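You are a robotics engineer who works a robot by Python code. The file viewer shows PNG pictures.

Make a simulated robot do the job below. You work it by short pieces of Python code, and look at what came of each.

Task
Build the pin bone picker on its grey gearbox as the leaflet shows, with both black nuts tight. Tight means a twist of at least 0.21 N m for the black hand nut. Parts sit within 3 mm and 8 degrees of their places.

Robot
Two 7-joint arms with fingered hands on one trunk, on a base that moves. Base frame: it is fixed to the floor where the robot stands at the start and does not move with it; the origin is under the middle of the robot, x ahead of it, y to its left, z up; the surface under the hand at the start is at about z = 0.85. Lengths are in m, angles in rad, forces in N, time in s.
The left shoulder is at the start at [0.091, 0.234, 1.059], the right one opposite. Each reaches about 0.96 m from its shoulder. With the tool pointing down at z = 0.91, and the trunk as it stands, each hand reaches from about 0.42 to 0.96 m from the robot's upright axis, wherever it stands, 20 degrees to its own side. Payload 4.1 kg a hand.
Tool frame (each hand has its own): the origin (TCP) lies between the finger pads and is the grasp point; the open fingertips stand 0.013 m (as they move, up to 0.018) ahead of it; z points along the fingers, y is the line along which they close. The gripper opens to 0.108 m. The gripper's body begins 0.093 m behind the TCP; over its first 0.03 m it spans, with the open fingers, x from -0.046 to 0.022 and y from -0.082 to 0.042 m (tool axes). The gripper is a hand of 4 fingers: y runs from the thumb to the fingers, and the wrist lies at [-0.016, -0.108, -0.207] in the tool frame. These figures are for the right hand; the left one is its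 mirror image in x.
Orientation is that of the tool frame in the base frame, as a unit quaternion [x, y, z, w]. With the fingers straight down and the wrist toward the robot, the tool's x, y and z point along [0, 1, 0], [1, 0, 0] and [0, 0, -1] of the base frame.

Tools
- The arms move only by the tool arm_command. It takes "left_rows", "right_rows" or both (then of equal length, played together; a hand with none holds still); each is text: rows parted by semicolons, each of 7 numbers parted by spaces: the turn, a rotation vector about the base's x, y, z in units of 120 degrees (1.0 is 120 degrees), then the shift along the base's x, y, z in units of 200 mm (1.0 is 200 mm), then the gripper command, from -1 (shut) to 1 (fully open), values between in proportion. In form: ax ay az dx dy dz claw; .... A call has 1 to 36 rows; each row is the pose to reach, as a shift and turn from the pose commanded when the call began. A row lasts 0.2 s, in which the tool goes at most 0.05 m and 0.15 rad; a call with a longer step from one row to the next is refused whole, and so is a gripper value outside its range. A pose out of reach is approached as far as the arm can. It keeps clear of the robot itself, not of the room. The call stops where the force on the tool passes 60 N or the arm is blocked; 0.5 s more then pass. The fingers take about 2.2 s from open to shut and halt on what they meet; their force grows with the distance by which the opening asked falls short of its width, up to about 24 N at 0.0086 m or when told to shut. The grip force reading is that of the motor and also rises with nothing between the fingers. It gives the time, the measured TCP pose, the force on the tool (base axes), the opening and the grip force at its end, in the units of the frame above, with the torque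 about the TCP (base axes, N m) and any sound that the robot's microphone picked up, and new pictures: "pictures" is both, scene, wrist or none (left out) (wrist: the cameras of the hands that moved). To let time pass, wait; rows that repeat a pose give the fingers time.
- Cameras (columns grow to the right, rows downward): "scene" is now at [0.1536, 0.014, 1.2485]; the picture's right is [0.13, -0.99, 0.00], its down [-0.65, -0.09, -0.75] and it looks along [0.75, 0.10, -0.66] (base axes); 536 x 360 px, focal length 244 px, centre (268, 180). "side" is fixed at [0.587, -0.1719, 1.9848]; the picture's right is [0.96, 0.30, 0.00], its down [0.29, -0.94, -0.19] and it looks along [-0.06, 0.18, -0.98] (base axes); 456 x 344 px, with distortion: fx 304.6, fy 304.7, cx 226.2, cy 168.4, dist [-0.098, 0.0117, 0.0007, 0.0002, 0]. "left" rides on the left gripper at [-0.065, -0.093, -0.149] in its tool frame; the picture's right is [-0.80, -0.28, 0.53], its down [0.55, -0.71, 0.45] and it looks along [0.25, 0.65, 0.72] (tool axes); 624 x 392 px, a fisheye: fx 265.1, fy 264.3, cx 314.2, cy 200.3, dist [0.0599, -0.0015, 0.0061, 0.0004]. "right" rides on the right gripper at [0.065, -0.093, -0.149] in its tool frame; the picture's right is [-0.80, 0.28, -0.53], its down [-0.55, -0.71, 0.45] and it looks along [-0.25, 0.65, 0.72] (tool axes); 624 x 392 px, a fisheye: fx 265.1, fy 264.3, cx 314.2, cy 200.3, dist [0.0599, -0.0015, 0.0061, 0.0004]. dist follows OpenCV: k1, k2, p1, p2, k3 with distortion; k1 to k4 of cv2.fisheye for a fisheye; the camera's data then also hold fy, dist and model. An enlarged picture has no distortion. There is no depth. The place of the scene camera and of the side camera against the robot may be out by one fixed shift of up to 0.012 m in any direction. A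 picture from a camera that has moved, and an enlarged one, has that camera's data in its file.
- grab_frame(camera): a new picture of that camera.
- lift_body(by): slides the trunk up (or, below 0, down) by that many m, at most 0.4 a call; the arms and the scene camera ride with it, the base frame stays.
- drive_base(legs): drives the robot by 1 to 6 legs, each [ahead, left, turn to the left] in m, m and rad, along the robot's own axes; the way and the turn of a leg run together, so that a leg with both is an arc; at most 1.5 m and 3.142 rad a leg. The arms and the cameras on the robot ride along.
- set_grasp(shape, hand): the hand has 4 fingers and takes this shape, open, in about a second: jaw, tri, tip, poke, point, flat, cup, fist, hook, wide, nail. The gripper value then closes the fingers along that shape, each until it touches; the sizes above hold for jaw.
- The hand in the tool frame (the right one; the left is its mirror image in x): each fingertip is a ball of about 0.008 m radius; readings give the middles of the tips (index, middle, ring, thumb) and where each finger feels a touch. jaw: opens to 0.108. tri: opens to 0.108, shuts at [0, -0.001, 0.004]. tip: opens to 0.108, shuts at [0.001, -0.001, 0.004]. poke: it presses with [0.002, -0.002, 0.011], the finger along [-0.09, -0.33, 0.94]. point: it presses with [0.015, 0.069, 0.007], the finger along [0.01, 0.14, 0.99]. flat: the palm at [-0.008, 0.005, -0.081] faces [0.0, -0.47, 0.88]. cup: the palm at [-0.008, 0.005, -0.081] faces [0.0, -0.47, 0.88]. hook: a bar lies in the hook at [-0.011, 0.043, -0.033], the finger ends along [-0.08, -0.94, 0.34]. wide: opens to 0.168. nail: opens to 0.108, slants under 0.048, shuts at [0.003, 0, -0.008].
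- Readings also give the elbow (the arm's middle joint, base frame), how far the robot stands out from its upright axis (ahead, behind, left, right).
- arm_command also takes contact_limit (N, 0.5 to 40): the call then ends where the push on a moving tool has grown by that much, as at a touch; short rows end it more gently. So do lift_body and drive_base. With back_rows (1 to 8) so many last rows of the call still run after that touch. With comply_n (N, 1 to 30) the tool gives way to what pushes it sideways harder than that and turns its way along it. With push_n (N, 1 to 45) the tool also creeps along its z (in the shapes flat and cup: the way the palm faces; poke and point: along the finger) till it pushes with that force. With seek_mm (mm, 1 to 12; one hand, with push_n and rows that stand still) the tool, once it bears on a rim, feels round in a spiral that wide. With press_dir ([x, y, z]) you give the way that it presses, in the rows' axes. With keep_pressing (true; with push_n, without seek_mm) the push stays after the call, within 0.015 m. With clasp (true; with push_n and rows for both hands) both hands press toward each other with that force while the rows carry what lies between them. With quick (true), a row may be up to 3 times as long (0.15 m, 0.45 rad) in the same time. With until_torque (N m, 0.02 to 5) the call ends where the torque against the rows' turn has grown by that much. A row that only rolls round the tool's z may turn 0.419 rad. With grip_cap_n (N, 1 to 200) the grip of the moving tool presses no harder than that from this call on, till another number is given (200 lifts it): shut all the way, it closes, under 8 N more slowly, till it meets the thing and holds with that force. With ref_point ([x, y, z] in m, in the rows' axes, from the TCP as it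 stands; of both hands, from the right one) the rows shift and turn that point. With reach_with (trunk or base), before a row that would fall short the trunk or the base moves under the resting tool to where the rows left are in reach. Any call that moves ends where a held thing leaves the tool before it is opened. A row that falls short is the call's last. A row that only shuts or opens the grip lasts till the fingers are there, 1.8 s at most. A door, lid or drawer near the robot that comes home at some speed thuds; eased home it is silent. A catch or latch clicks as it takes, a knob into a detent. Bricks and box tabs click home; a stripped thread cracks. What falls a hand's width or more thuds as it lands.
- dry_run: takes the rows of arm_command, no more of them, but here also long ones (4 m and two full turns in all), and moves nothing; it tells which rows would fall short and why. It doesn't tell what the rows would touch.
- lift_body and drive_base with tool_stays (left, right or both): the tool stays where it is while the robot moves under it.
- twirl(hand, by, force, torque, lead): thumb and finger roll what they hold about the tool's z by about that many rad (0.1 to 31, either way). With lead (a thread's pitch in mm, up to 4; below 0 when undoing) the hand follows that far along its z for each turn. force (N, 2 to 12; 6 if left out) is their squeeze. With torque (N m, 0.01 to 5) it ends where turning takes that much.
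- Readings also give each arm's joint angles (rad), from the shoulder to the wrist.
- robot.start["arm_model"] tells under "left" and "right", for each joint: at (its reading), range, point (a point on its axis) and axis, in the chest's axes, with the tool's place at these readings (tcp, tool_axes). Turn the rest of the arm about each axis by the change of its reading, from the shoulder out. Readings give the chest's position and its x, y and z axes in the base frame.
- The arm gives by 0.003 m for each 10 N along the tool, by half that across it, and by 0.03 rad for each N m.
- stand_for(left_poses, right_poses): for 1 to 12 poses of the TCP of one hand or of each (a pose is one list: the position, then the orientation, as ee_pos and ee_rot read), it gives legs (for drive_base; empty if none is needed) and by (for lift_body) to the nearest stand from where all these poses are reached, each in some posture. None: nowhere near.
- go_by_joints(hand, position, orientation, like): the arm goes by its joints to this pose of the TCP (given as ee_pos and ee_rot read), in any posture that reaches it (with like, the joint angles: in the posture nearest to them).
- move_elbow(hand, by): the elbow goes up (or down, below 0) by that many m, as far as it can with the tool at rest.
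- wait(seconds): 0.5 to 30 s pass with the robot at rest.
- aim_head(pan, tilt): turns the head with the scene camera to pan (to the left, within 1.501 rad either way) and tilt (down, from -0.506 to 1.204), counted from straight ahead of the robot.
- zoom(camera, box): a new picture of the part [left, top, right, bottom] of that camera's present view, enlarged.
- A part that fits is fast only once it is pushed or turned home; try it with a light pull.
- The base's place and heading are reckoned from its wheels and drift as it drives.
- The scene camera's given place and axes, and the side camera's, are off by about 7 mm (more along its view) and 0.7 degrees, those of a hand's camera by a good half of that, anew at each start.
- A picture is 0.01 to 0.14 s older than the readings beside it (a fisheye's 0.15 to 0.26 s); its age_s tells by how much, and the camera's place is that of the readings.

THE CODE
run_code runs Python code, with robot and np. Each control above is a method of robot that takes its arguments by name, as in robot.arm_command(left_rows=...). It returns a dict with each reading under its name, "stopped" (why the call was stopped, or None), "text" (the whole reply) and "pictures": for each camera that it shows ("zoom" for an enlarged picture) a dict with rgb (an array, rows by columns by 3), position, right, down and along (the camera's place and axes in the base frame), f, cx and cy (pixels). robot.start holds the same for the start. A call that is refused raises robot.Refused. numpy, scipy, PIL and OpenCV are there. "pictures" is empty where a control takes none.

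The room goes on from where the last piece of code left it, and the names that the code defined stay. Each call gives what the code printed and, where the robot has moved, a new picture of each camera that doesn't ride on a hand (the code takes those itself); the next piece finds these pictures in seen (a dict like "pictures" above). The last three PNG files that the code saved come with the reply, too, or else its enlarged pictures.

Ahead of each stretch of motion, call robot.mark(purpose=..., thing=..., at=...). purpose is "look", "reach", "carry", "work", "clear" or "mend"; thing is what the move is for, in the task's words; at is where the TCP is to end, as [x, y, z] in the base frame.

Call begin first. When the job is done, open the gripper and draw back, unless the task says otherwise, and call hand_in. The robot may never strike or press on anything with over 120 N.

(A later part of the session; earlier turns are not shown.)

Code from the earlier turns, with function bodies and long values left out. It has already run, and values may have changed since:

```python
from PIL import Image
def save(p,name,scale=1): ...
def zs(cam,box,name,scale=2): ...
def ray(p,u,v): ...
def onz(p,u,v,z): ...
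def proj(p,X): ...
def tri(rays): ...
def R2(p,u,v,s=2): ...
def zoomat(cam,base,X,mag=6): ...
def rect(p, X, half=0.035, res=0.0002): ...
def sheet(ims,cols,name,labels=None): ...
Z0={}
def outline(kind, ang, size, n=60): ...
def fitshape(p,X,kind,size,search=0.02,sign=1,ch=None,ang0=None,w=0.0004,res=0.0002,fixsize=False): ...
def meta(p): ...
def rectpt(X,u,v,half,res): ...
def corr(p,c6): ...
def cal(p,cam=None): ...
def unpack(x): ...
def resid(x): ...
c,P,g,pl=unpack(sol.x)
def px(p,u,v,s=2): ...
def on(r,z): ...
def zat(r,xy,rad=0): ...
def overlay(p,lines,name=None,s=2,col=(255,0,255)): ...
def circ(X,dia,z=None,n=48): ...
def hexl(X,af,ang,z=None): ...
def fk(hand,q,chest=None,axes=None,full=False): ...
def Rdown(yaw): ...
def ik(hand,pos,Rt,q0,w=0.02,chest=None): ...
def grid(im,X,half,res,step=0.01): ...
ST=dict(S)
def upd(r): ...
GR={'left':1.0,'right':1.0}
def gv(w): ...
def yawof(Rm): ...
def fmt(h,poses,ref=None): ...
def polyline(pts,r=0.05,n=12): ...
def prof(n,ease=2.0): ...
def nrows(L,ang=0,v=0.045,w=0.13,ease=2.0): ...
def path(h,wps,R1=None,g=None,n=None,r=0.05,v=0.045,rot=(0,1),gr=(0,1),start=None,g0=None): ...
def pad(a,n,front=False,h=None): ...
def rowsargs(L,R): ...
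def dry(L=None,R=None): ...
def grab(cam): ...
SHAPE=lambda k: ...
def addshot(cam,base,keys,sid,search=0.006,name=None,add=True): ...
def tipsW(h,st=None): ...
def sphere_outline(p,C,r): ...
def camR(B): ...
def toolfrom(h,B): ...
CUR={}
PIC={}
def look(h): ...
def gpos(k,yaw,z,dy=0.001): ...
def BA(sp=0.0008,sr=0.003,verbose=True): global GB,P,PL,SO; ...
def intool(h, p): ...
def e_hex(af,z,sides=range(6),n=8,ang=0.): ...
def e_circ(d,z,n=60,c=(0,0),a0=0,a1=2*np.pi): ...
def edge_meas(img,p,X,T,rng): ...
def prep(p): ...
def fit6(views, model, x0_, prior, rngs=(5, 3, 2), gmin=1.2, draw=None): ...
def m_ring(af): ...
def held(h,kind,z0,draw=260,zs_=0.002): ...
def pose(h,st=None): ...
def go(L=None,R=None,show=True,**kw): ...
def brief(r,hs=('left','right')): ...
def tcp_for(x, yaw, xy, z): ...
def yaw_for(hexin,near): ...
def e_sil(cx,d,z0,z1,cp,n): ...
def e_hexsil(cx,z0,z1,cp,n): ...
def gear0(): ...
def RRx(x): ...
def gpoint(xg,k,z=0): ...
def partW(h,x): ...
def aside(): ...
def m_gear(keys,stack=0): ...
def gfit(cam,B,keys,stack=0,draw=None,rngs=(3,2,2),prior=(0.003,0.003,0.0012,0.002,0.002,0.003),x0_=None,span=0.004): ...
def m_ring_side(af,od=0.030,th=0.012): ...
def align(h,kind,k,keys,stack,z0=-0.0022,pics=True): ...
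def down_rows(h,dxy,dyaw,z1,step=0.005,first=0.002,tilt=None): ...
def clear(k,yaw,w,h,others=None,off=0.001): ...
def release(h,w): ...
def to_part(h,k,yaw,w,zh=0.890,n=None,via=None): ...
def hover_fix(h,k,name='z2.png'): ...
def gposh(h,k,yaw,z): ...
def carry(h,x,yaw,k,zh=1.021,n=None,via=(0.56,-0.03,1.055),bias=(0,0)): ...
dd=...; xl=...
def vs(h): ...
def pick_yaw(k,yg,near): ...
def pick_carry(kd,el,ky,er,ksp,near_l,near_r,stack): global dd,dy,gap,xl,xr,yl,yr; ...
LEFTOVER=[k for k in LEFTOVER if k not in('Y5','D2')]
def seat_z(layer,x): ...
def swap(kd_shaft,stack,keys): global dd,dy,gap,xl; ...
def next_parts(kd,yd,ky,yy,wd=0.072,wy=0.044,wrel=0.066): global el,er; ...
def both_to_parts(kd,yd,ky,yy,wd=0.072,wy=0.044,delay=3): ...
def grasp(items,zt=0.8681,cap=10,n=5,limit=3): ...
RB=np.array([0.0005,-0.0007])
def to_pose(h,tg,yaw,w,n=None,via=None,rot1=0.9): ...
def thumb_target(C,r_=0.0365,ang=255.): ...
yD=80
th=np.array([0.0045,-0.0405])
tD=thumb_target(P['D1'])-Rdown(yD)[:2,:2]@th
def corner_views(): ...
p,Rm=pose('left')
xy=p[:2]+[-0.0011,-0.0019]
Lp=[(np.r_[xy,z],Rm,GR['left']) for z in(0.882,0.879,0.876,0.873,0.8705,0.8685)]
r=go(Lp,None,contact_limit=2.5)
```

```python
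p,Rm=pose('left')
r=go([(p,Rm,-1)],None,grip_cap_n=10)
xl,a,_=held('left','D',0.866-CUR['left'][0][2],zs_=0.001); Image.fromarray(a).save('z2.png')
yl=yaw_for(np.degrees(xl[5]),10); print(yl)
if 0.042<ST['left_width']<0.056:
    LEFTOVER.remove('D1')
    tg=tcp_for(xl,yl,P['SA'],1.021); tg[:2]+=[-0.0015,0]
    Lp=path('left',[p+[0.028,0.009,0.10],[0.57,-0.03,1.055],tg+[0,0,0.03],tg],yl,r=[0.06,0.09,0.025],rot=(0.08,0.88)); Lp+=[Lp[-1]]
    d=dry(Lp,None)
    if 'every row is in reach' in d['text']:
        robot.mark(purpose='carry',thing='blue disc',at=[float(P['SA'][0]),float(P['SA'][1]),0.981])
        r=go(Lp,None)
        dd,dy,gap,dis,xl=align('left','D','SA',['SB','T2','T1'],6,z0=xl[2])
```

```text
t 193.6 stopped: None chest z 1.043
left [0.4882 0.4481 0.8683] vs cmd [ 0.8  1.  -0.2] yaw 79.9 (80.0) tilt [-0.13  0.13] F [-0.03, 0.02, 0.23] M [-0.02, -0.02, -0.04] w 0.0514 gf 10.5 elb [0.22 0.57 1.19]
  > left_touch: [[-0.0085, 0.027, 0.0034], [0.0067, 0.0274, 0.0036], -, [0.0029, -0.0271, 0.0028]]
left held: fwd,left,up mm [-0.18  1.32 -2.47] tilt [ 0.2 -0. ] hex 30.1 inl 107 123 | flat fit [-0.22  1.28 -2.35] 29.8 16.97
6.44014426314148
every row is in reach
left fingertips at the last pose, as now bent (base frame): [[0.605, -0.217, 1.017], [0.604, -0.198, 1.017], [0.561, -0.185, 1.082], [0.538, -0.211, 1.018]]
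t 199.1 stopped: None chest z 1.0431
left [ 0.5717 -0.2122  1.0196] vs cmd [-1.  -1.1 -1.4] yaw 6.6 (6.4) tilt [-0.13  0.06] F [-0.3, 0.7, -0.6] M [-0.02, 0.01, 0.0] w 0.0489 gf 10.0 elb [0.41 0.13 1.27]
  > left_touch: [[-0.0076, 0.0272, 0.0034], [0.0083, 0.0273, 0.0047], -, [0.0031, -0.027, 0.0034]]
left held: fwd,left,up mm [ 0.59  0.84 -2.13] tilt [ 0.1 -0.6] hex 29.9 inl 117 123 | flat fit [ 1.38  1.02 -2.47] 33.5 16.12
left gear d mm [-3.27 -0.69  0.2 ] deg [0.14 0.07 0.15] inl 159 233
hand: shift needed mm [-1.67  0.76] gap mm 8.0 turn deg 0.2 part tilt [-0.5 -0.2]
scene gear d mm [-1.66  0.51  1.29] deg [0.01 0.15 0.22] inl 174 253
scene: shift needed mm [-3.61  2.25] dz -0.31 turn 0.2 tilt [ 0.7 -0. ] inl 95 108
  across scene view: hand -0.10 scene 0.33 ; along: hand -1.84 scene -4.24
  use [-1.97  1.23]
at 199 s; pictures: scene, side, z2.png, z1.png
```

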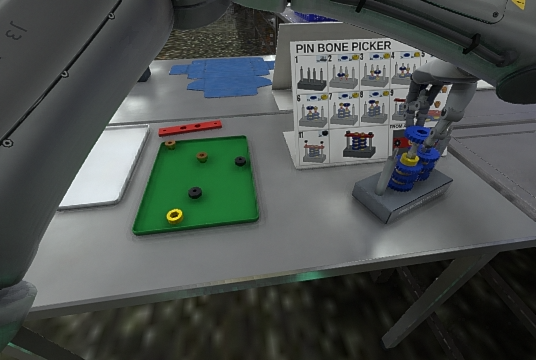

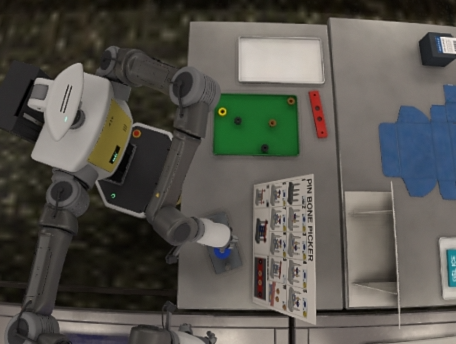

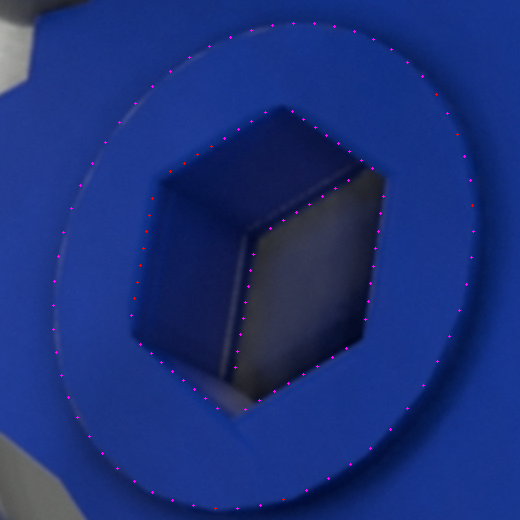

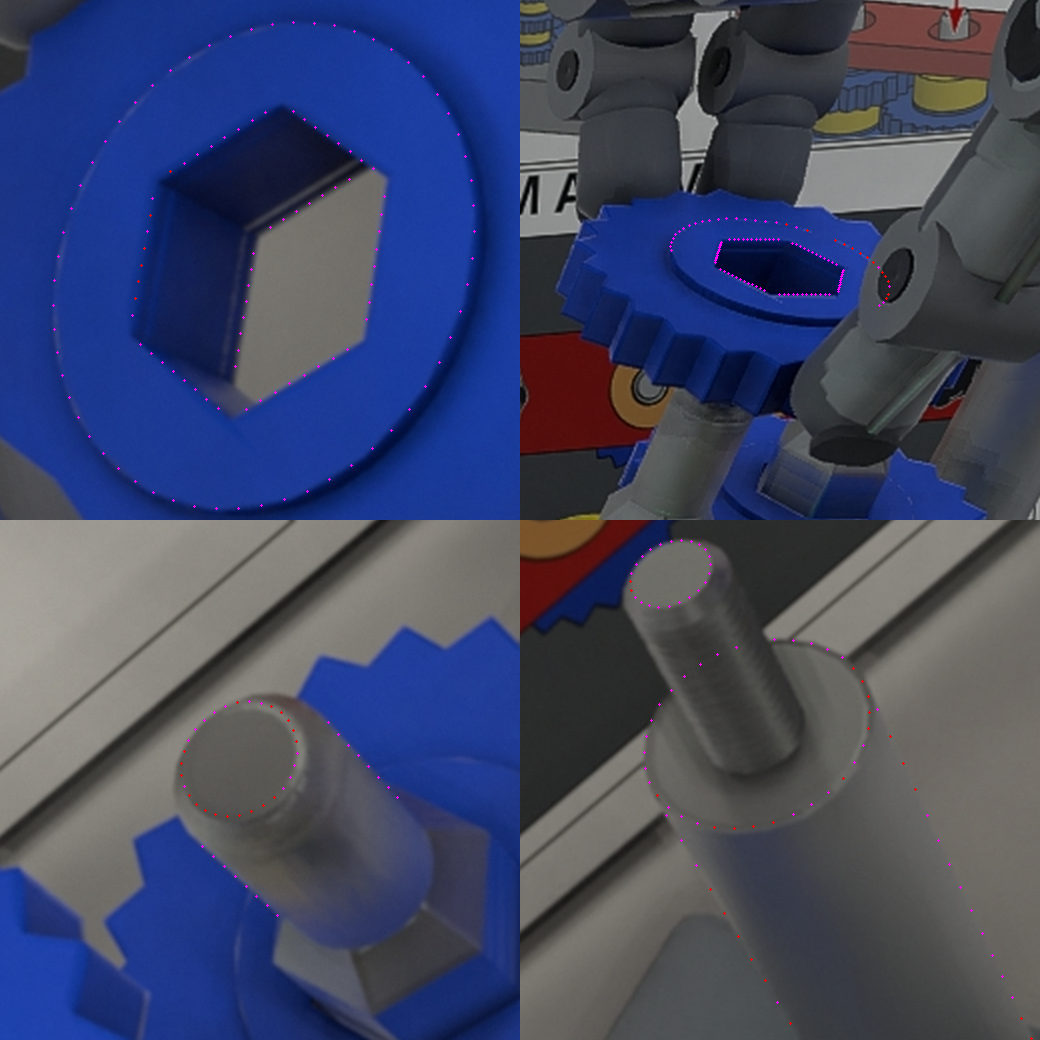

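```python
Lp=down_rows('left',dd+0.35*vs('left')[:2]+[0.0002,0],0.2,seat_z(7,xl))
r=go(Lp,None,contact_limit=7)
P['Pc']=(P['Ph1']+P['Ph4'])/2
yP=np.degrees(PL[2])+90; print(yP,P['Pc'])
# plate size from an early view
p=cal(Z0['side','Ph1']); Image.fromarray(rect(p,P['Ph1'],0.03,0.0001)).save('z1.png')
def plan_plate_y1(yy=77):
    tgL=tcp_for(np.array([0,0.001]),yP,P['Pc'],0.884)
    Lp=to_pose('left',tgL,yP,0.052,via=[0.57,0.08,1.06])
    tgR=gposh('right','Y1',yy,0.888)
    nR=len(to_pose('right',tgR,yy,0.044,via=[0.55,-0.08,1.06]))
    n0=max(len(Lp),nR+3)
    Lp=to_pose('left',tgL,yP,0.052,via=[0.57,0.08,1.06],n=n0)
    Rp=pad(to_pose('right',tgR,yy,0.044,via=[0.55,-0.08,1.06],n=n0-3),n0,front=True,h='right')
    print('rows',n0,'min gap',min(np.linalg.norm(a[0]-b[0]) for a,b in zip(Lp,Rp)).round(3))
    return Lp+[Lp[-1]],Rp+[Rp[-1]]
Lp,Rp=plan_plate_y1(); print(clear('Y1',77,0.044,'right'))
d=dry(Lp+[(Lp[-1][0]-[0,0,0.022],)+Lp[-1][1:]],Rp+[(Rp[-1][0]-[0,0,0.02],)+Rp[-1][1:]])
```

```text
t 201.4 stopped: None chest z 1.042
left [ 0.571  -0.2101  0.981 ] vs cmd [0.4 0.1 0.2] yaw 6.5 (6.6) tilt [ 0.02 -0.09] F [1.2, -2.5, 1.3] M [0.01, -0.08, 0.03] w 0.0491 gf 9.7 elb [0.41 0.13 1.25]
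  > left_touch: [[-0.0083, 0.027, 0.0044], [0.007, 0.0271, 0.0035], -, [0.0026, -0.0272, 0.0034]]
24.47548847141117 [0.8091 0.3587 0.8597]
rows 24 min gap 0.245
(np.float64(7.2), np.float64(8.5), 'wall')
every row is in reach
left fingertips at the last pose, as now bent (base frame): [[0.842, 0.363, 0.858], [0.834, 0.38, 0.858], [0.794, 0.382, 0.933], [0.777, 0.347, 0.859]]
right fingertips at the last pose, as now bent (base frame): [[0.443, 0.278, 0.863], [0.461, 0.274, 0.863], [0.47, 0.234, 0.928], [0.441, 0.217, 0.865]]
at 201 s; pictures: scene, side, z1.png
```

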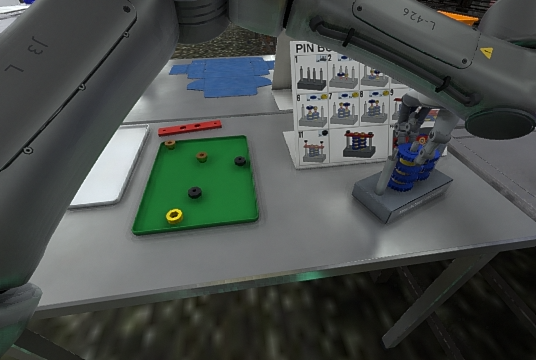

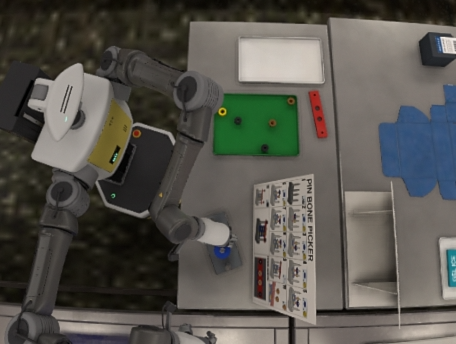

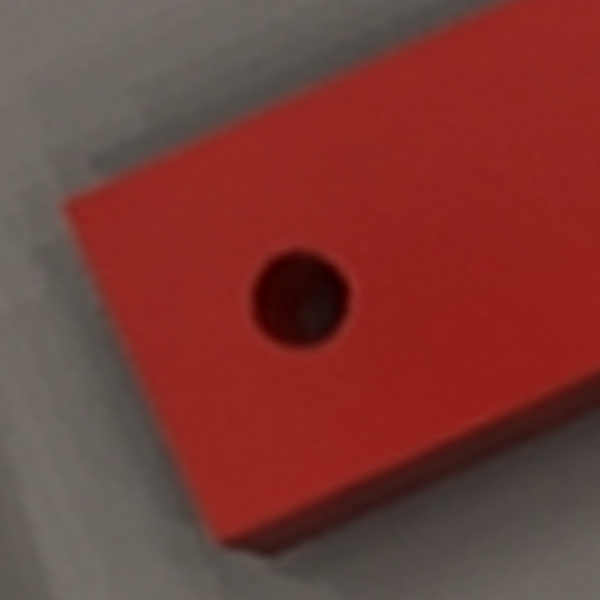

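```python
robot.mark(purpose='clear',thing='blue disc',at=[0.571,-0.21,1.06])
release('left',0.066)
Lp,Rp=plan_plate_y1()
robot.mark(purpose='reach',thing='red plate and yellow spacer',at=[float(P['Pc'][0]),float(P['Pc'][1]),0.863])
r=go(Lp,Rp); print(ST['left_fingertips'],ST['right_fingertips'])
er,b=hover_fix('right','Y1',None)
def m_plate(holes=(-0.08,-0.0225,0.0225,0.08),xr=(-0.095,0.095)):
    def model(p,Rm,pos):
        a=[e_circ(0.0094 if abs(c)>0.05 else 0.0207,0,30,(c,0)) for c in holes]
        xs=np.arange(xr[0],xr[1],0.004)
        for sy in(-1,1): a.append((np.stack([xs,0*xs+sy*PW/2,0*xs],1),np.tile([1.,0,0],(len(xs),1))))
        return np.vstack([i[0] for i in a]),np.vstack([i[1] for i in a])
    return model
PW=0.0372
fs={k:fitshape(cal(zoomat('left',cal(PIC['left']),P[k],6)),P[k],*SHAPE(k),search=0.005) for k in('Ph3','Ph4')}
for k in fs: print(k,(fs[k]['C']-P[k])*1000,fs[k]['size'],fs[k]['score'])
p=cal(zoomat('left',cal(PIC['left']),P['Pc'],2.2)); T=CUR['left'][0]+np.array(ST['left_fingertips'])@CUR['left'][1].T
a=overlay(p,[circ(np.r_[t[:2],0.859],0.016) for t in T[[0,1,3]]],None,s=1)
sheet([a,b],2,'z1.png')
SD=grab('side'); save(zoomat('side',cal(SD),[0.587,-0.228,0.95],6),'z2.png',2)
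```

```text
rows 24 min gap 0.245
t 209.0 stopped: None chest z 1.0411
left [0.8103 0.3572 0.8861] vs cmd [ 0.9 -0.6  2.1] yaw 24.4 (24.5) tilt [-0.13 -0.07] F [0.1, -0.2, 0.4] M [0.01, 0.01, 0.01] w 0.0516 gf 0.1 elb [0.39 0.46 1.15]
right [0.4448 0.2487 0.8881] vs cmd [-0.3  1.1  0.1] yaw 77.3 (77.0) tilt [-0.16 -0.19] F [0.1, 0.3, 0.2] M [-0.03, -0.01, 0.01] w 0.0449 gf 0.0 elb [ 0.47 -0.19  1.12]
[[-0.0111, 0.0321, 0.0045], [0.0094, 0.0335, 0.0035], [0.0263, -0.0077, -0.0591], [0.0017, -0.0342, 0.0031]] [[0.0092, 0.0308, 0.0031], [-0.0094, 0.0302, 0.0041], [-0.0276, -0.0078, -0.0606], [-0.0025, -0.0296, 0.0031]]
right Y1 seen-nominal mm [-1.6  0.8] correction [-1.4 -0.3] hex 2.3 size 16.61 score 2.46
Ph3 [ 1.4772 -0.8926  0.    ] 21.118220872637607 1.5849973060543792
Ph4 [ 1.7276 -1.451   0.    ] 9.689287402922105 2.2592721989994664
at 209 s; pictures: scene, side, z1.png, z2.png
```

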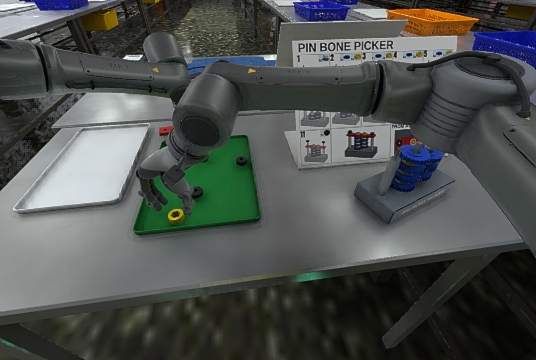

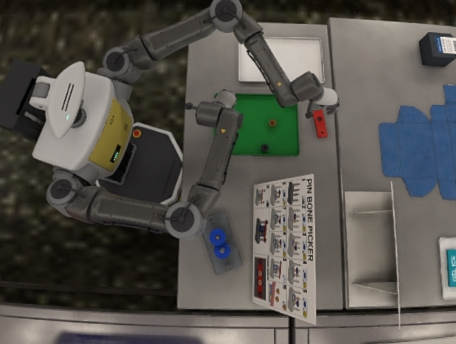

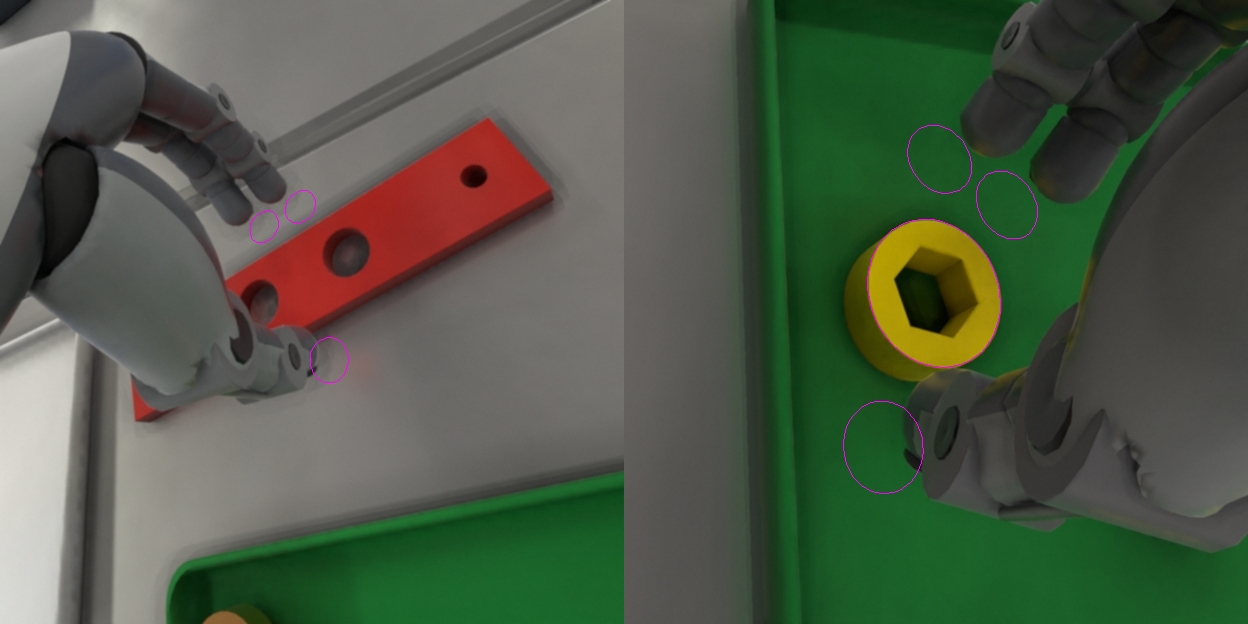

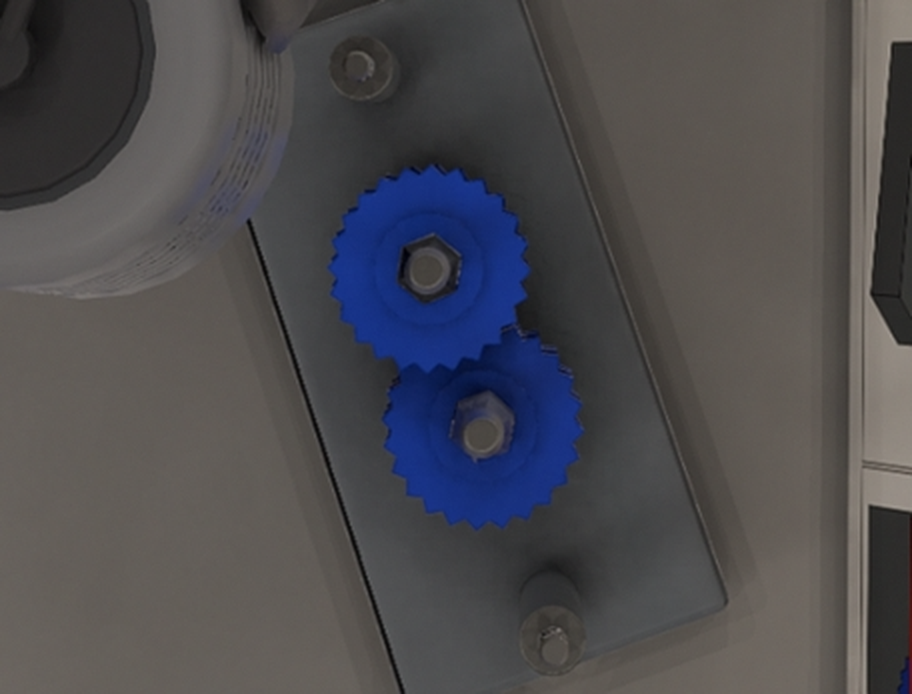

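```python
p,Rm=pose('left'); Lp=[(np.r_[p[:2],z],Rm,GR['left']) for z in(0.880,0.876,0.872,0.869,0.866,0.8643,0.8628,0.8613)]
p,Rm=pose('right'); tg=gposh('right','Y1',77,0.8681); tg[:2]+=er+0.4*vs('right')[:2]
Rp=[(np.r_[tg[:2],z],Rm,GR['right']) for z in np.linspace(p[2],tg[2],6)[1:]]
r=go(Lp,Rp,contact_limit=3)
if CUR['left'][0][2]<0.8655 and CUR['right'][0][2]<0.8705:
    r=go([(*pose('left'),-1)],[(*pose('right'),-1)],grip_cap_n=12)
    print(ST['left_fingertips'])
    xr,b,_=held('right','Y',0.866-CUR['right'][0][2],zs_=0.001)
def held_plate(z0,x0_=None,draw=400):
    views=[]
    for c,mod in[(0.02,m_plate((0.0225,),(-0.005,0.045))),(0.075,m_plate((0.08,),(0.05,0.095)))]:
        X=CUR['left'][0]+CUR['left'][1]@np.array([-c,0,-z0]); q=intool('left',zoomat('left',cal(PIC['left']),X,5)); q['model_fn']=mod; views.append(q)
    if x0_ is None:
        f3=fitshape(views[0],np.array([0,-0.0225,z0]),'circ',0.0207,search=0.005); f4=fitshape(views[1],np.array([0,-0.08,z0]),'circ',0.0094,search=0.008)
        d=f4['C']-f3['C']; a=np.arctan2(d[1],d[0]); x0_=[*(f3['C']-0.0225*np.array([np.cos(a),np.sin(a),0])),0,0,a]
        print('holes',f3['C']*1000,round(f3['size'],2),f4['C']*1000,round(f4['size'],2),np.linalg.norm(d))
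    x,ni,nd,pics=fit6(views,lambda p,Rm,pos:p['model_fn'](p,Rm,pos),x0_,[0.003,0.003,0.0015,0.04,0.04,0.05],rngs=(8,5,3,2),draw=draw)
    print('plate in hand mm',(x[:3]*1000).round(2),'tilt',np.degrees(x[3:5]).round(2),'dir',round(np.degrees(x[5]),2),'inl',ni,nd)
    return x,pics
xp,pics=held_plate(0.8597-CUR['left'][0][2]); sheet(pics,2,'z1.png')
save(zoomat('left',cal(PIC['left']),P['Pc'],3.5),'z2.png',1.6)
```

```text
t 211.4 stopped: stopped in row 8 (left hand): the force on the tool changed by as much as was asked; the commanded pose now lies on the row's line, as far along as the tool got chest z 1.0411
left [0.81   0.3586 0.863 ] vs cmd [0.5 0.9 0. ] yaw 24.4 (24.5) tilt [-0.14  0.09] F [0.9, -0.8, 2.2] M [0.04, -0.05, 0.01] w 0.052 gf 0.0 elb [0.39 0.46 1.14]
right [0.4432 0.2481 0.8689] vs cmd [-0.4  0.4  0. ] yaw 77.4 (77.0) tilt [-0.17 -0.26] F [0.3, -0.5, -0.1] M [0.0, -0.03, 0.01] w 0.0449 gf 0.1 elb [ 0.47 -0.19  1.11]
  > left_touch: [[-0.0135, 0.0353, 0.0127], [0.0136, 0.0321, 0.013], -, -]
t 213.1 stopped: None chest z 1.0411
left [0.8098 0.3584 0.8632] vs cmd [0.4 0.6 0.1] yaw 24.4 (24.5) tilt [-0.1   0.03] F [0.09, 0.0, 1.37] M [0.0, -0.05, -0.02] w 0.0344 gf 12.3 elb [0.39 0.46 1.14]
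right [0.4433 0.2481 0.8689] vs cmd [-0.3  0.4  0. ] yaw 77.4 (77.0) tilt [-0.17 -0.26] F [0.13, 0.1, 0.12] M [0.01, -0.02, -0.03] w 0.0236 gf 11.8 elb [ 0.47 -0.19  1.11]
  > left_touch: [[-0.0095, 0.02, 0.006], [0.0095, 0.0182, 0.0041], -, [0.0026, -0.0199, 0.0033]]
  > right_touch: [[0.0067, 0.0122, 0.0035], [-0.0072, 0.0119, 0.004], -, [-0.001, -0.0157, 0.0027]]
[[-0.0094, 0.0237, 0.0043], [0.0091, 0.0244, 0.0041], [0.0276, -0.0089, -0.0652], [0.0021, -0.0259, 0.0024]]
right held: fwd,left,up mm [ 0.73 -0.03 -1.96] tilt [-0.3  0.2] hex 43.6 inl 77 112 | flat fit [ 1.36 -0.41 -2.91] 44.1 16.79
holes [ -0.0292 -22.5183  -3.4547] 20.87 [  0.0782 -80.2228  -3.4547] 9.58 0.057704509593647965
plate in hand mm [-0.58 -0.2  -2.75] tilt [-0.35 -0.65] dir -90.05 inl 94 108
at 213 s; pictures: scene, side, z1.png, z2.png
```

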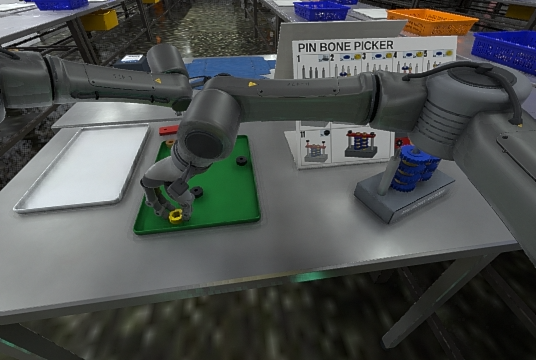

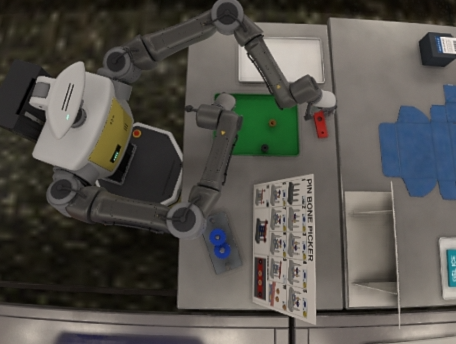

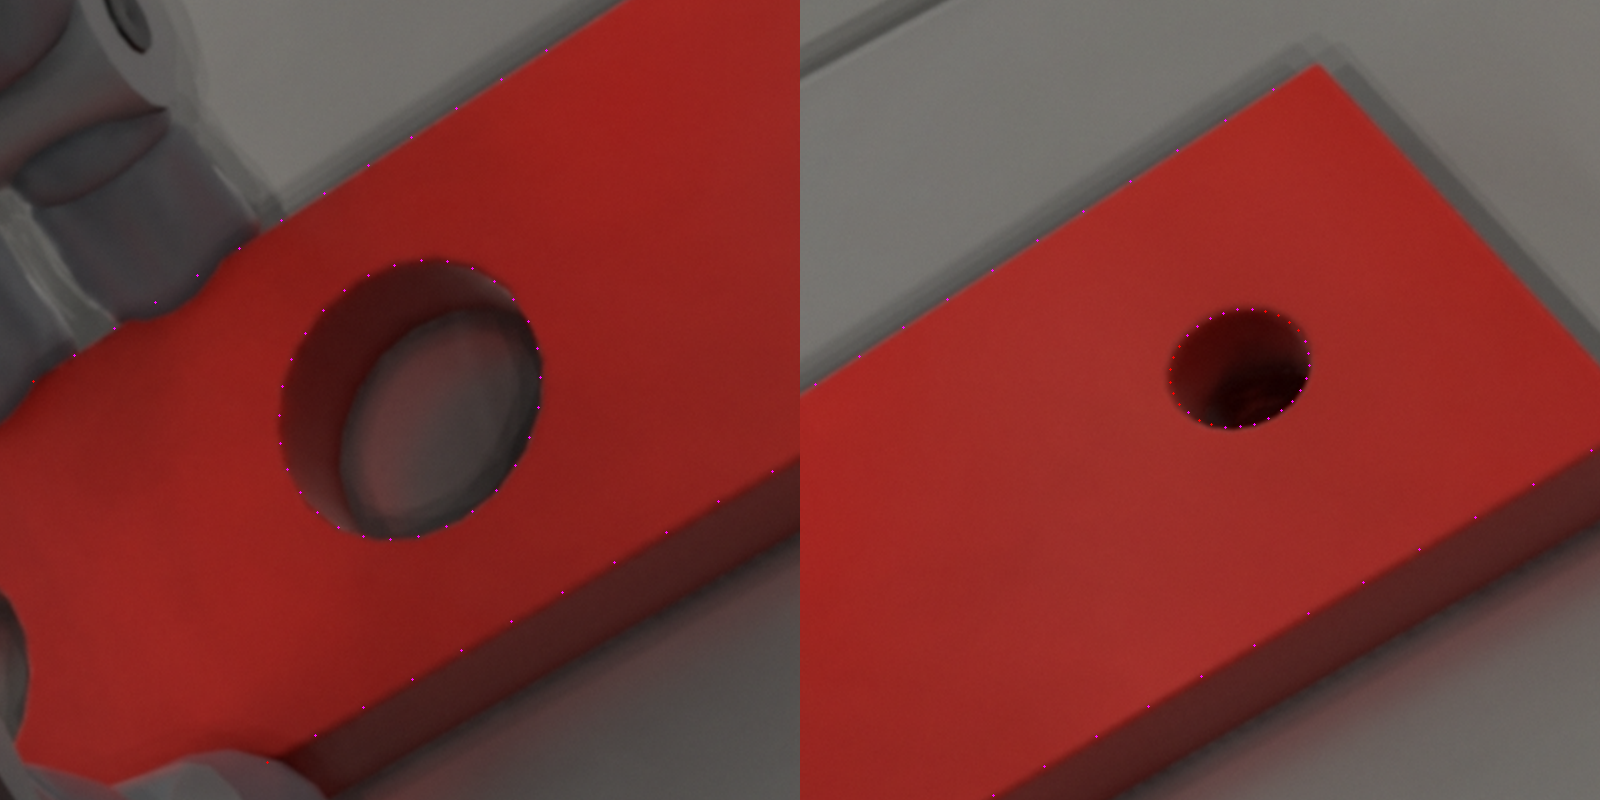

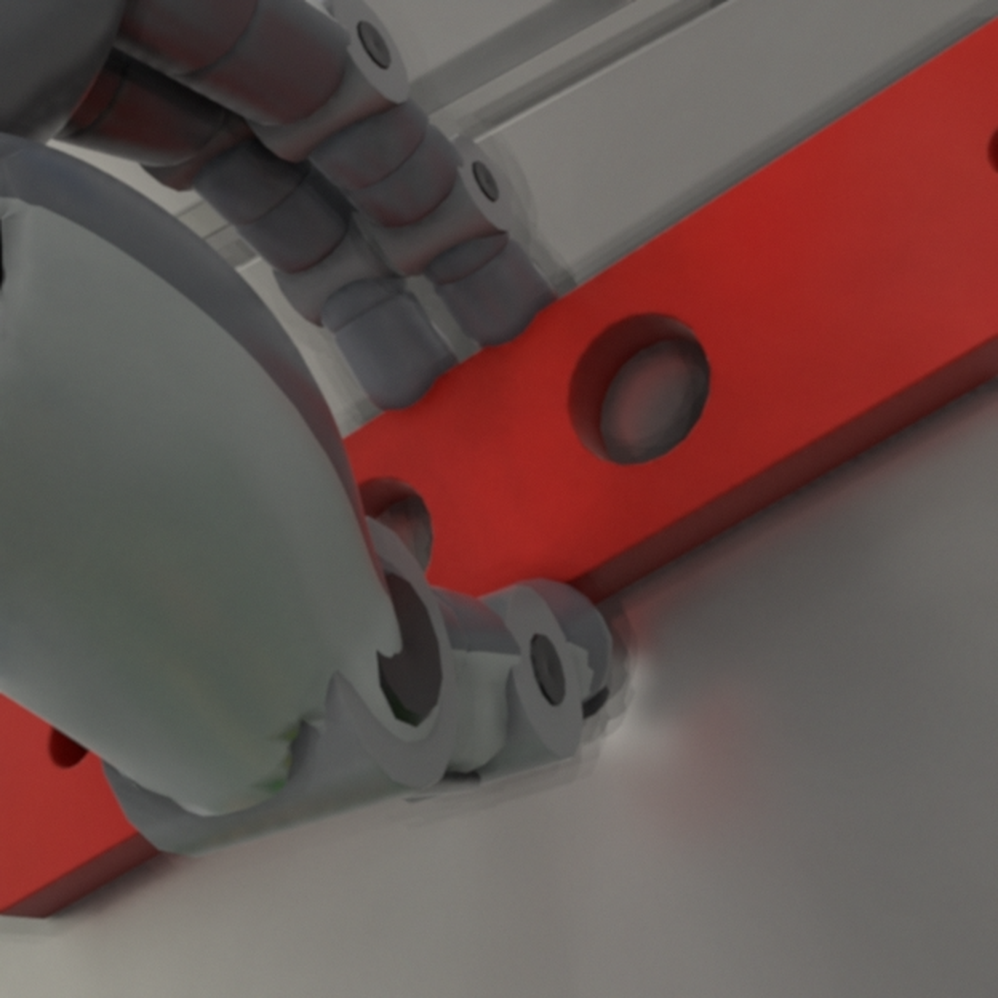

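```python
LEFTOVER.remove('Y1')
robot.mark(purpose='carry',thing='red plate and yellow spacer',at=[float(P['SB'][0]),float(P['SB'][1]),0.981])
pl,Rl=pose('left'); pr,Rr=pose('right')
dz=[0.003,0.009,0.017,0.025,0.030]
r=go([(pl+[0,0,d],Rl,-1) for d in dz],[(pr+[d*0.2,0,d],Rr,-1) for d in dz])
xp1,pics=held_plate(xp[2]); sheet(pics,2,'z1.png'); print(ST['left_fingertips'])
xr,b,_=held('right','Y',xr[2],zs_=0.001)
```

```text
t 214.6 stopped: None chest z 1.0411
left [0.8093 0.3588 0.8929] vs cmd [-0.2  1.  -0.1] yaw 24.4 (24.5) tilt [-0.17 -0.05] F [-0.4, 0.0, -0.5] M [0.03, -0.01, 0.02] w 0.0337 gf 12.1 elb [0.39 0.46 1.15]
right [0.45   0.2483 0.8984] vs cmd [ 0.4  0.5 -0.5] yaw 77.3 (77.0) tilt [-0.06 -0.21] F [-0.8, -0.1, 0.8] M [0.02, 0.02, -0.01] w 0.0217 gf 12.1 elb [ 0.47 -0.19  1.12]
  > left_touch: [[-0.0088, 0.0182, 0.0037], [0.0101, 0.0181, 0.0037], -, [0.0023, -0.02, 0.0033]]
  > right_touch: [[0.0061, 0.0128, 0.0039], [-0.0078, 0.0118, 0.0044], -, [-0.0013, -0.0161, 0.0036]]
holes [ -0.306  -22.301   -2.7489] 19.89 [ -0.4    -79.9159  -2.7489] 9.2 0.05761499722072127
plate in hand mm [-1.1  -0.01 -2.69] tilt [ 0.76 -0.93] dir -89.39 inl 83 109
[[-0.0094, 0.0237, 0.0043], [0.0091, 0.0244, 0.0041], [0.0266, -0.0031, -0.0711], [0.0021, -0.0259, 0.0024]]
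right held: fwd,left,up mm [ 0.35 -0.01 -2.24] tilt [-0.8 -0. ] hex 42.9 inl 78 110 | flat fit [ 0.21  0.1  -1.96] 43.3 16.68
at 215 s; pictures: scene, side, z1.png
```

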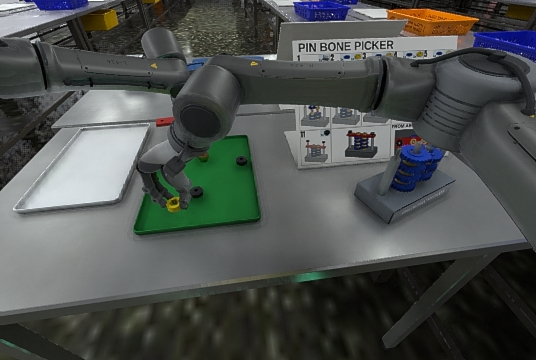

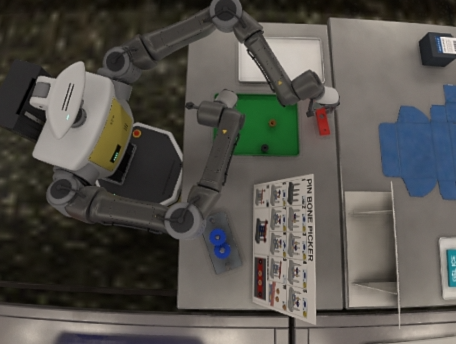

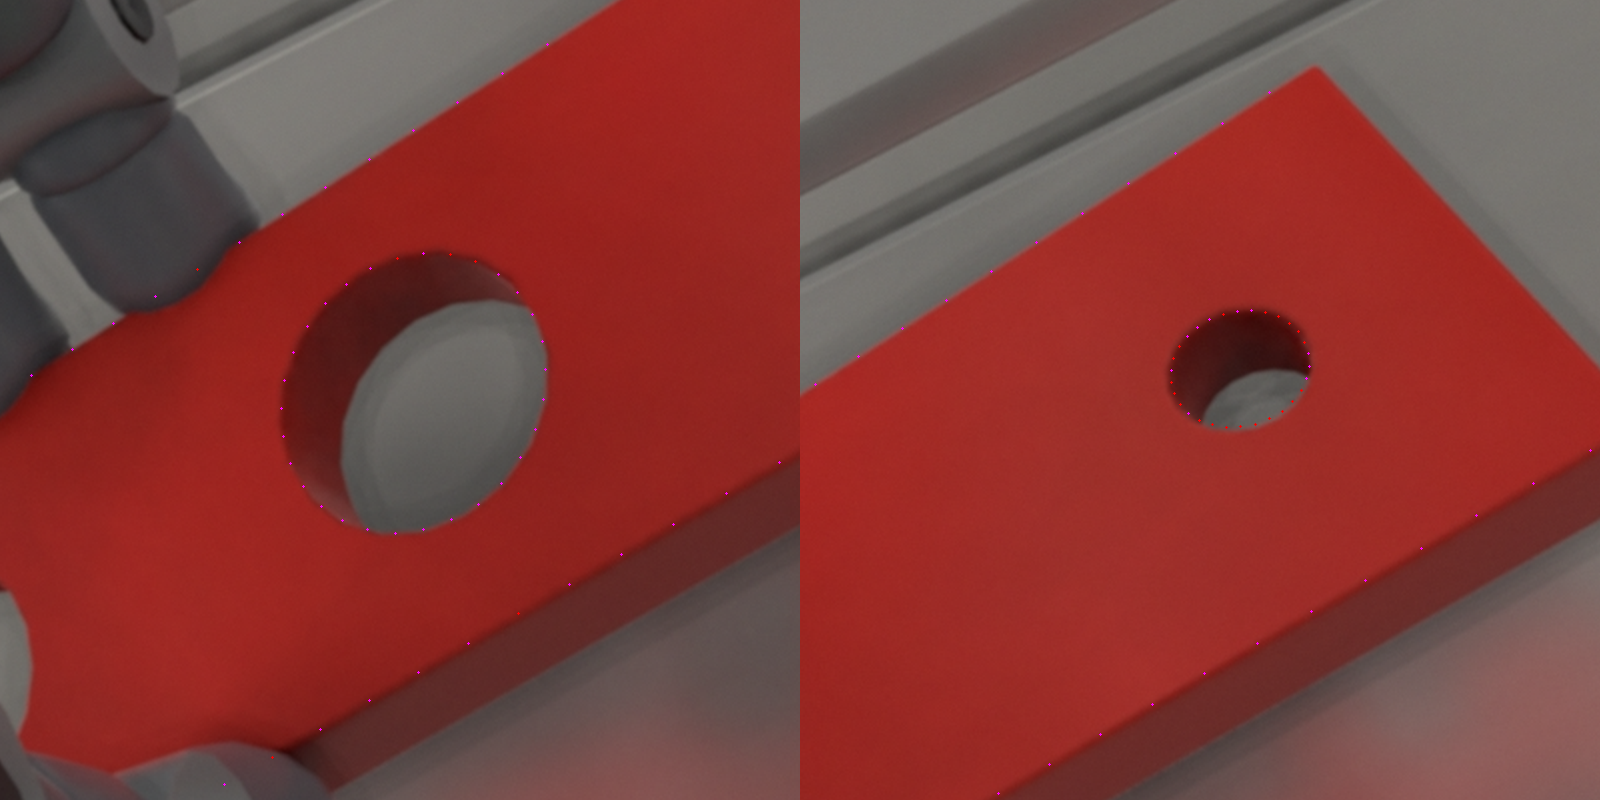

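```python
yr=yaw_for(np.degrees(xr[5]),-5); print(yr)
pl=pose('left')[0]; pr=pose('right')[0]
tg=tcp_for(xr,yr,P['SB'],1.021); tg[:2]+=[-0.0015,0]
Rp=path('right',[pr+[0.02,0,0.08],[0.55,-0.03,1.055],tg+[0,0,0.03],tg],yr,r=[0.06,0.09,0.025],rot=(0.03,0.88))
Lp=path('left',[pl+[-0.02,0,0.09],[0.58,0.14,1.05]],36,r=0.07,rot=(0.1,0.9),n=len(Rp)+0)
Rp+=[Rp[-1]]
print(len(Rp),'min gap',min(np.linalg.norm(a[0]-b[0]) for a,b in zip(Lp,Rp)).round(3))
d=dry(Lp,Rp)
if 'every row is in reach' in d['text']:
    robot.mark(purpose='carry',thing='yellow spacer',at=[float(P['SB'][0]),float(P['SB'][1]),0.985])
    go(Lp,Rp)
    dd,dy,gap,dis,xr=align('right','Y','SB',['T1','SA'],6,z0=xr[2])
    xp2,pics=held_plate(xp[2]); save(PIC['right'],'z2.png',2)
```

```text
-6.367626854935168
17 min gap 0.306
every row is in reach
left fingertips at the last pose, as now bent (base frame): [[0.604, 0.147, 1.045], [0.593, 0.163, 1.045], [0.56, 0.16, 1.12], [0.557, 0.127, 1.046]]
right fingertips at the last pose, as now bent (base frame): [[0.617, -0.239, 1.016], [0.614, -0.258, 1.016], [0.593, -0.273, 1.091], [0.577, -0.245, 1.017]]
t 219.5 stopped: stopped in row 17 (left hand): the held thing left the tool; the commanded pose is now the measured one chest z 1.0404
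left [0.5813 0.1394 1.0507] vs cmd [ 1.1 -0.8  0.7] yaw 35.8 (36.0) tilt [-0.21  0.16] F [-0.2, -0.1, -1.3] M [0.01, -0.02, 0.01] w 0.0156 gf 0.1 elb [0.35 0.41 1.29]
right [ 0.6006 -0.2471  1.0189] vs cmd [ 1.8 -1.2 -2.1] yaw -6.1 (-6.4) tilt [-0.11  0.1 ] F [-0.1, 0.1, -0.6] M [0.02, 0.01, -0.01] w 0.0228 gf 12.3 elb [ 0.3  -0.52  1.21]
  > right_touch: [[0.0062, 0.0132, 0.0042], [-0.0071, 0.0123, 0.0039], -, [0.0003, -0.0162, 0.0028]]
  > heard: thud
right held: fwd,left,up mm [ 0.96 -0.33 -3.11] tilt [-0.7  0.2] hex 43.1 inl 60 110 | flat fit [ 0.99 -0.46 -2.24] 43.2 16.65
right gear d mm [-0.34 -0.38 -0.17] deg [0.   0.02 0.1 ] inl 106 142
hand: shift needed mm [-1.1   1.24] gap mm 6.8 turn deg -0.4 part tilt [0.4 0.6]
scene gear d mm [-0.72 -0.06  0.5 ] deg [0.07 0.14 0.14] inl 194 261
scene: shift needed mm [-3.79  2.4 ] dz -0.25 turn -1.0 tilt [ 1.4 -0.6] inl 81 130
  across scene view: hand 0.53 scene 0.19 ; along: hand -1.57 scene -4.48
  use [-1.71  1.34]
holes [ -5.786  -16.8821  -2.7489] 20.14 [  9.9509 -71.6361  -2.7489] 6.94 0.056970575062842845
plate in hand mm [-11.63   4.53  -2.33] tilt [1.26 2.6 ] dir -73.24 inl 17 31
at 220 s; pictures: scene, side, z1.png, z2.png
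```

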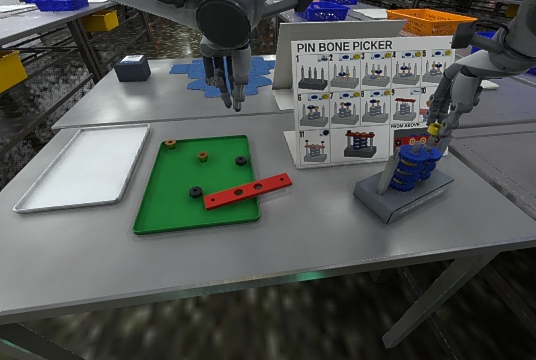

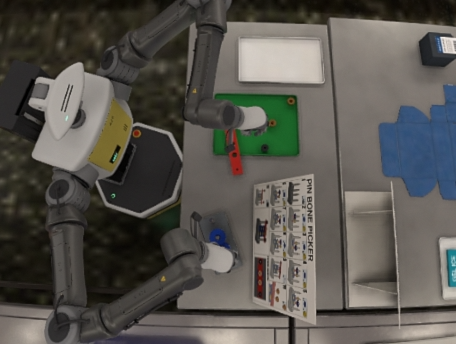

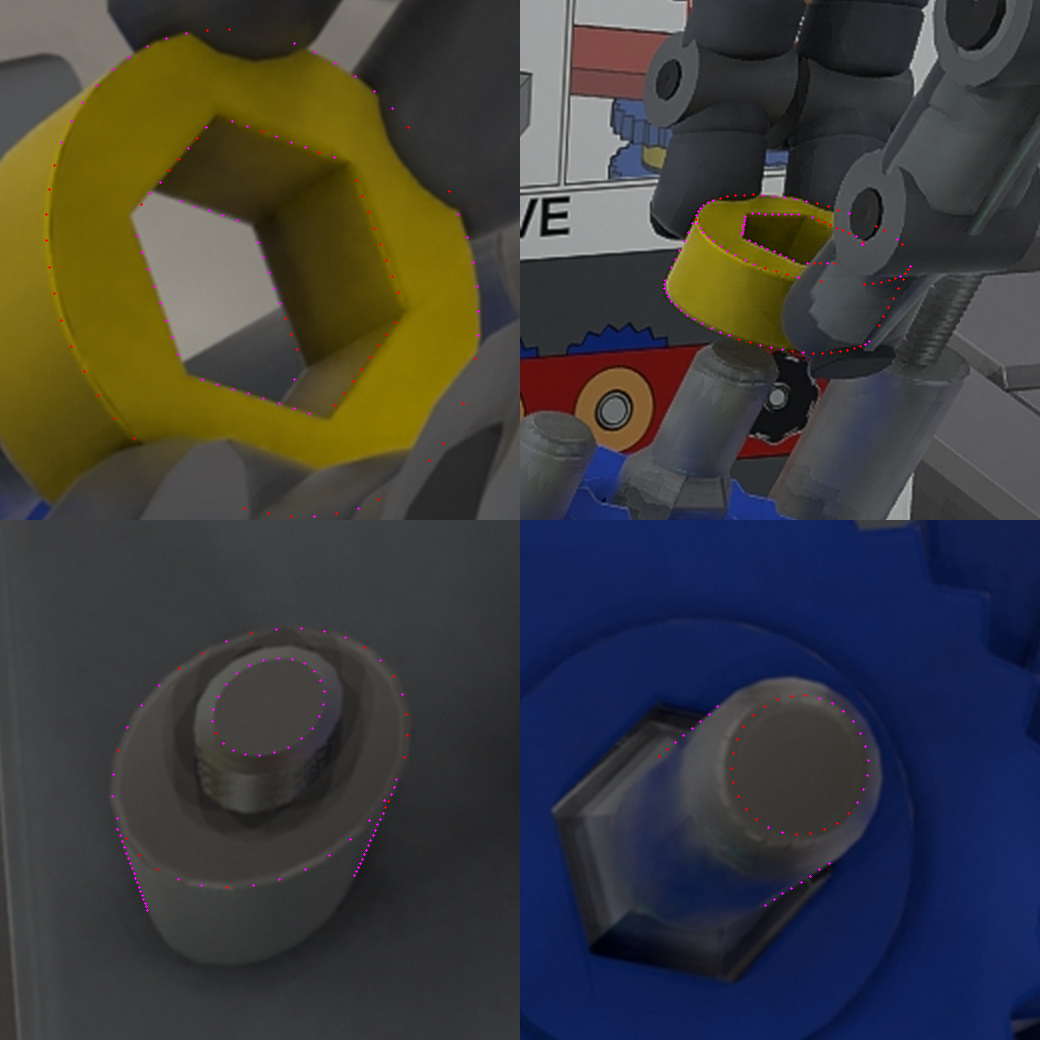

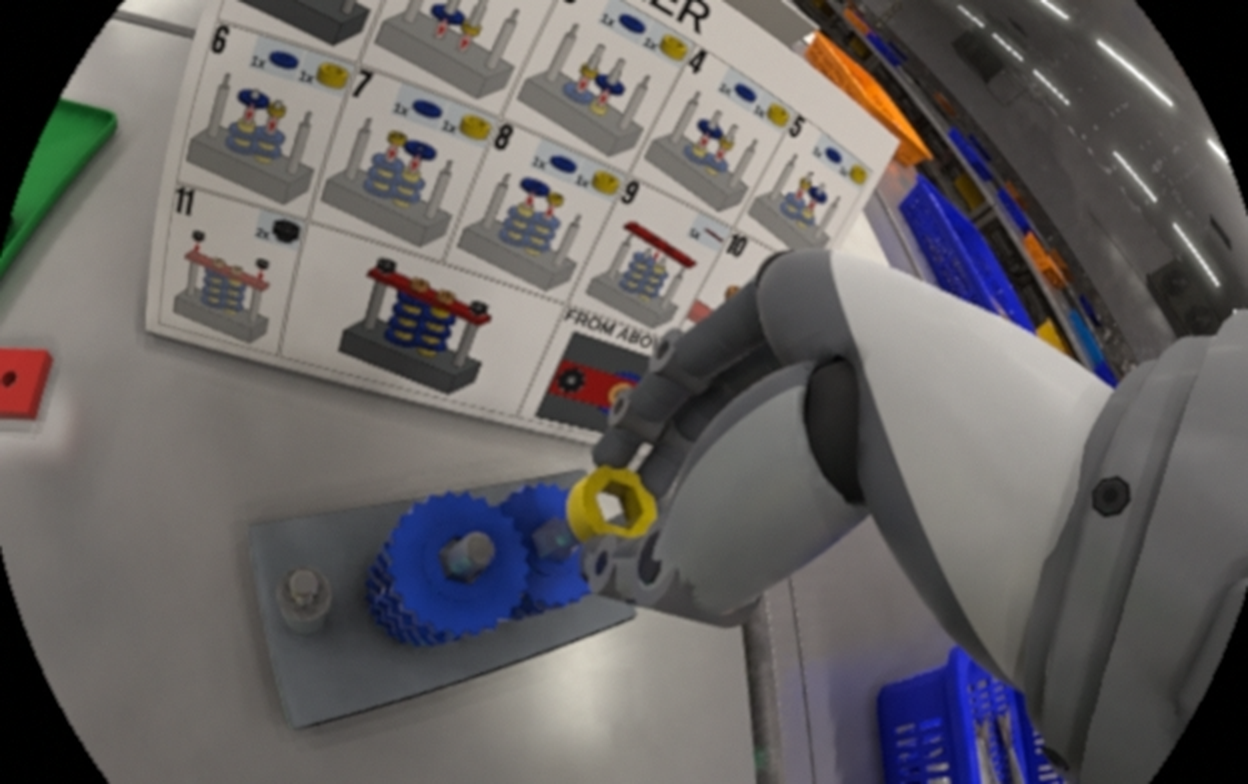

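```python
GR['left']=gv(ST['left_width'])
Rp=down_rows('right',dd+0.2*vs('right')[:2]+RB,-0.7,seat_z(7,xr)+0.0035,tilt=np.array([0.6,0.2]))
r=go(None,Rp,contact_limit=6)
SC=grab('scene'); SD=grab('side'); Xq=np.array([0.535,0.10,0.87])
V={'scene':cal(zoomat('scene',cal(SC),Xq,4)),'side':cal(zoomat('side',cal(SD),Xq,5)),'left':cal(zoomat('left',cal(PIC['left']),Xq,2.6))}
for k in V: save(V[k],'z_%s.png'%k,2)
```

```text
t 220.6 stopped: stopped in row 1 (left hand): the held thing left the tool; the commanded pose is now the measured one chest z 1.0404
right [ 0.6006 -0.2469  1.0188] vs cmd [ 2.3 -1.2 -1.3] yaw -6.1 (-6.7) tilt [-0.12  0.08] F [0.1, 0.3, -1.0] M [-0.02, 0.01, 0.02] w 0.0222 gf 12.2 elb [ 0.3  -0.52  1.21]
  > right_touch: [[0.0069, 0.012, 0.0038], [-0.0069, 0.012, 0.0043], -, [-0.0013, -0.0156, 0.0025]]
at 221 s; pictures: scene, side, z_scene.png, z_side.png, z_left.png
```

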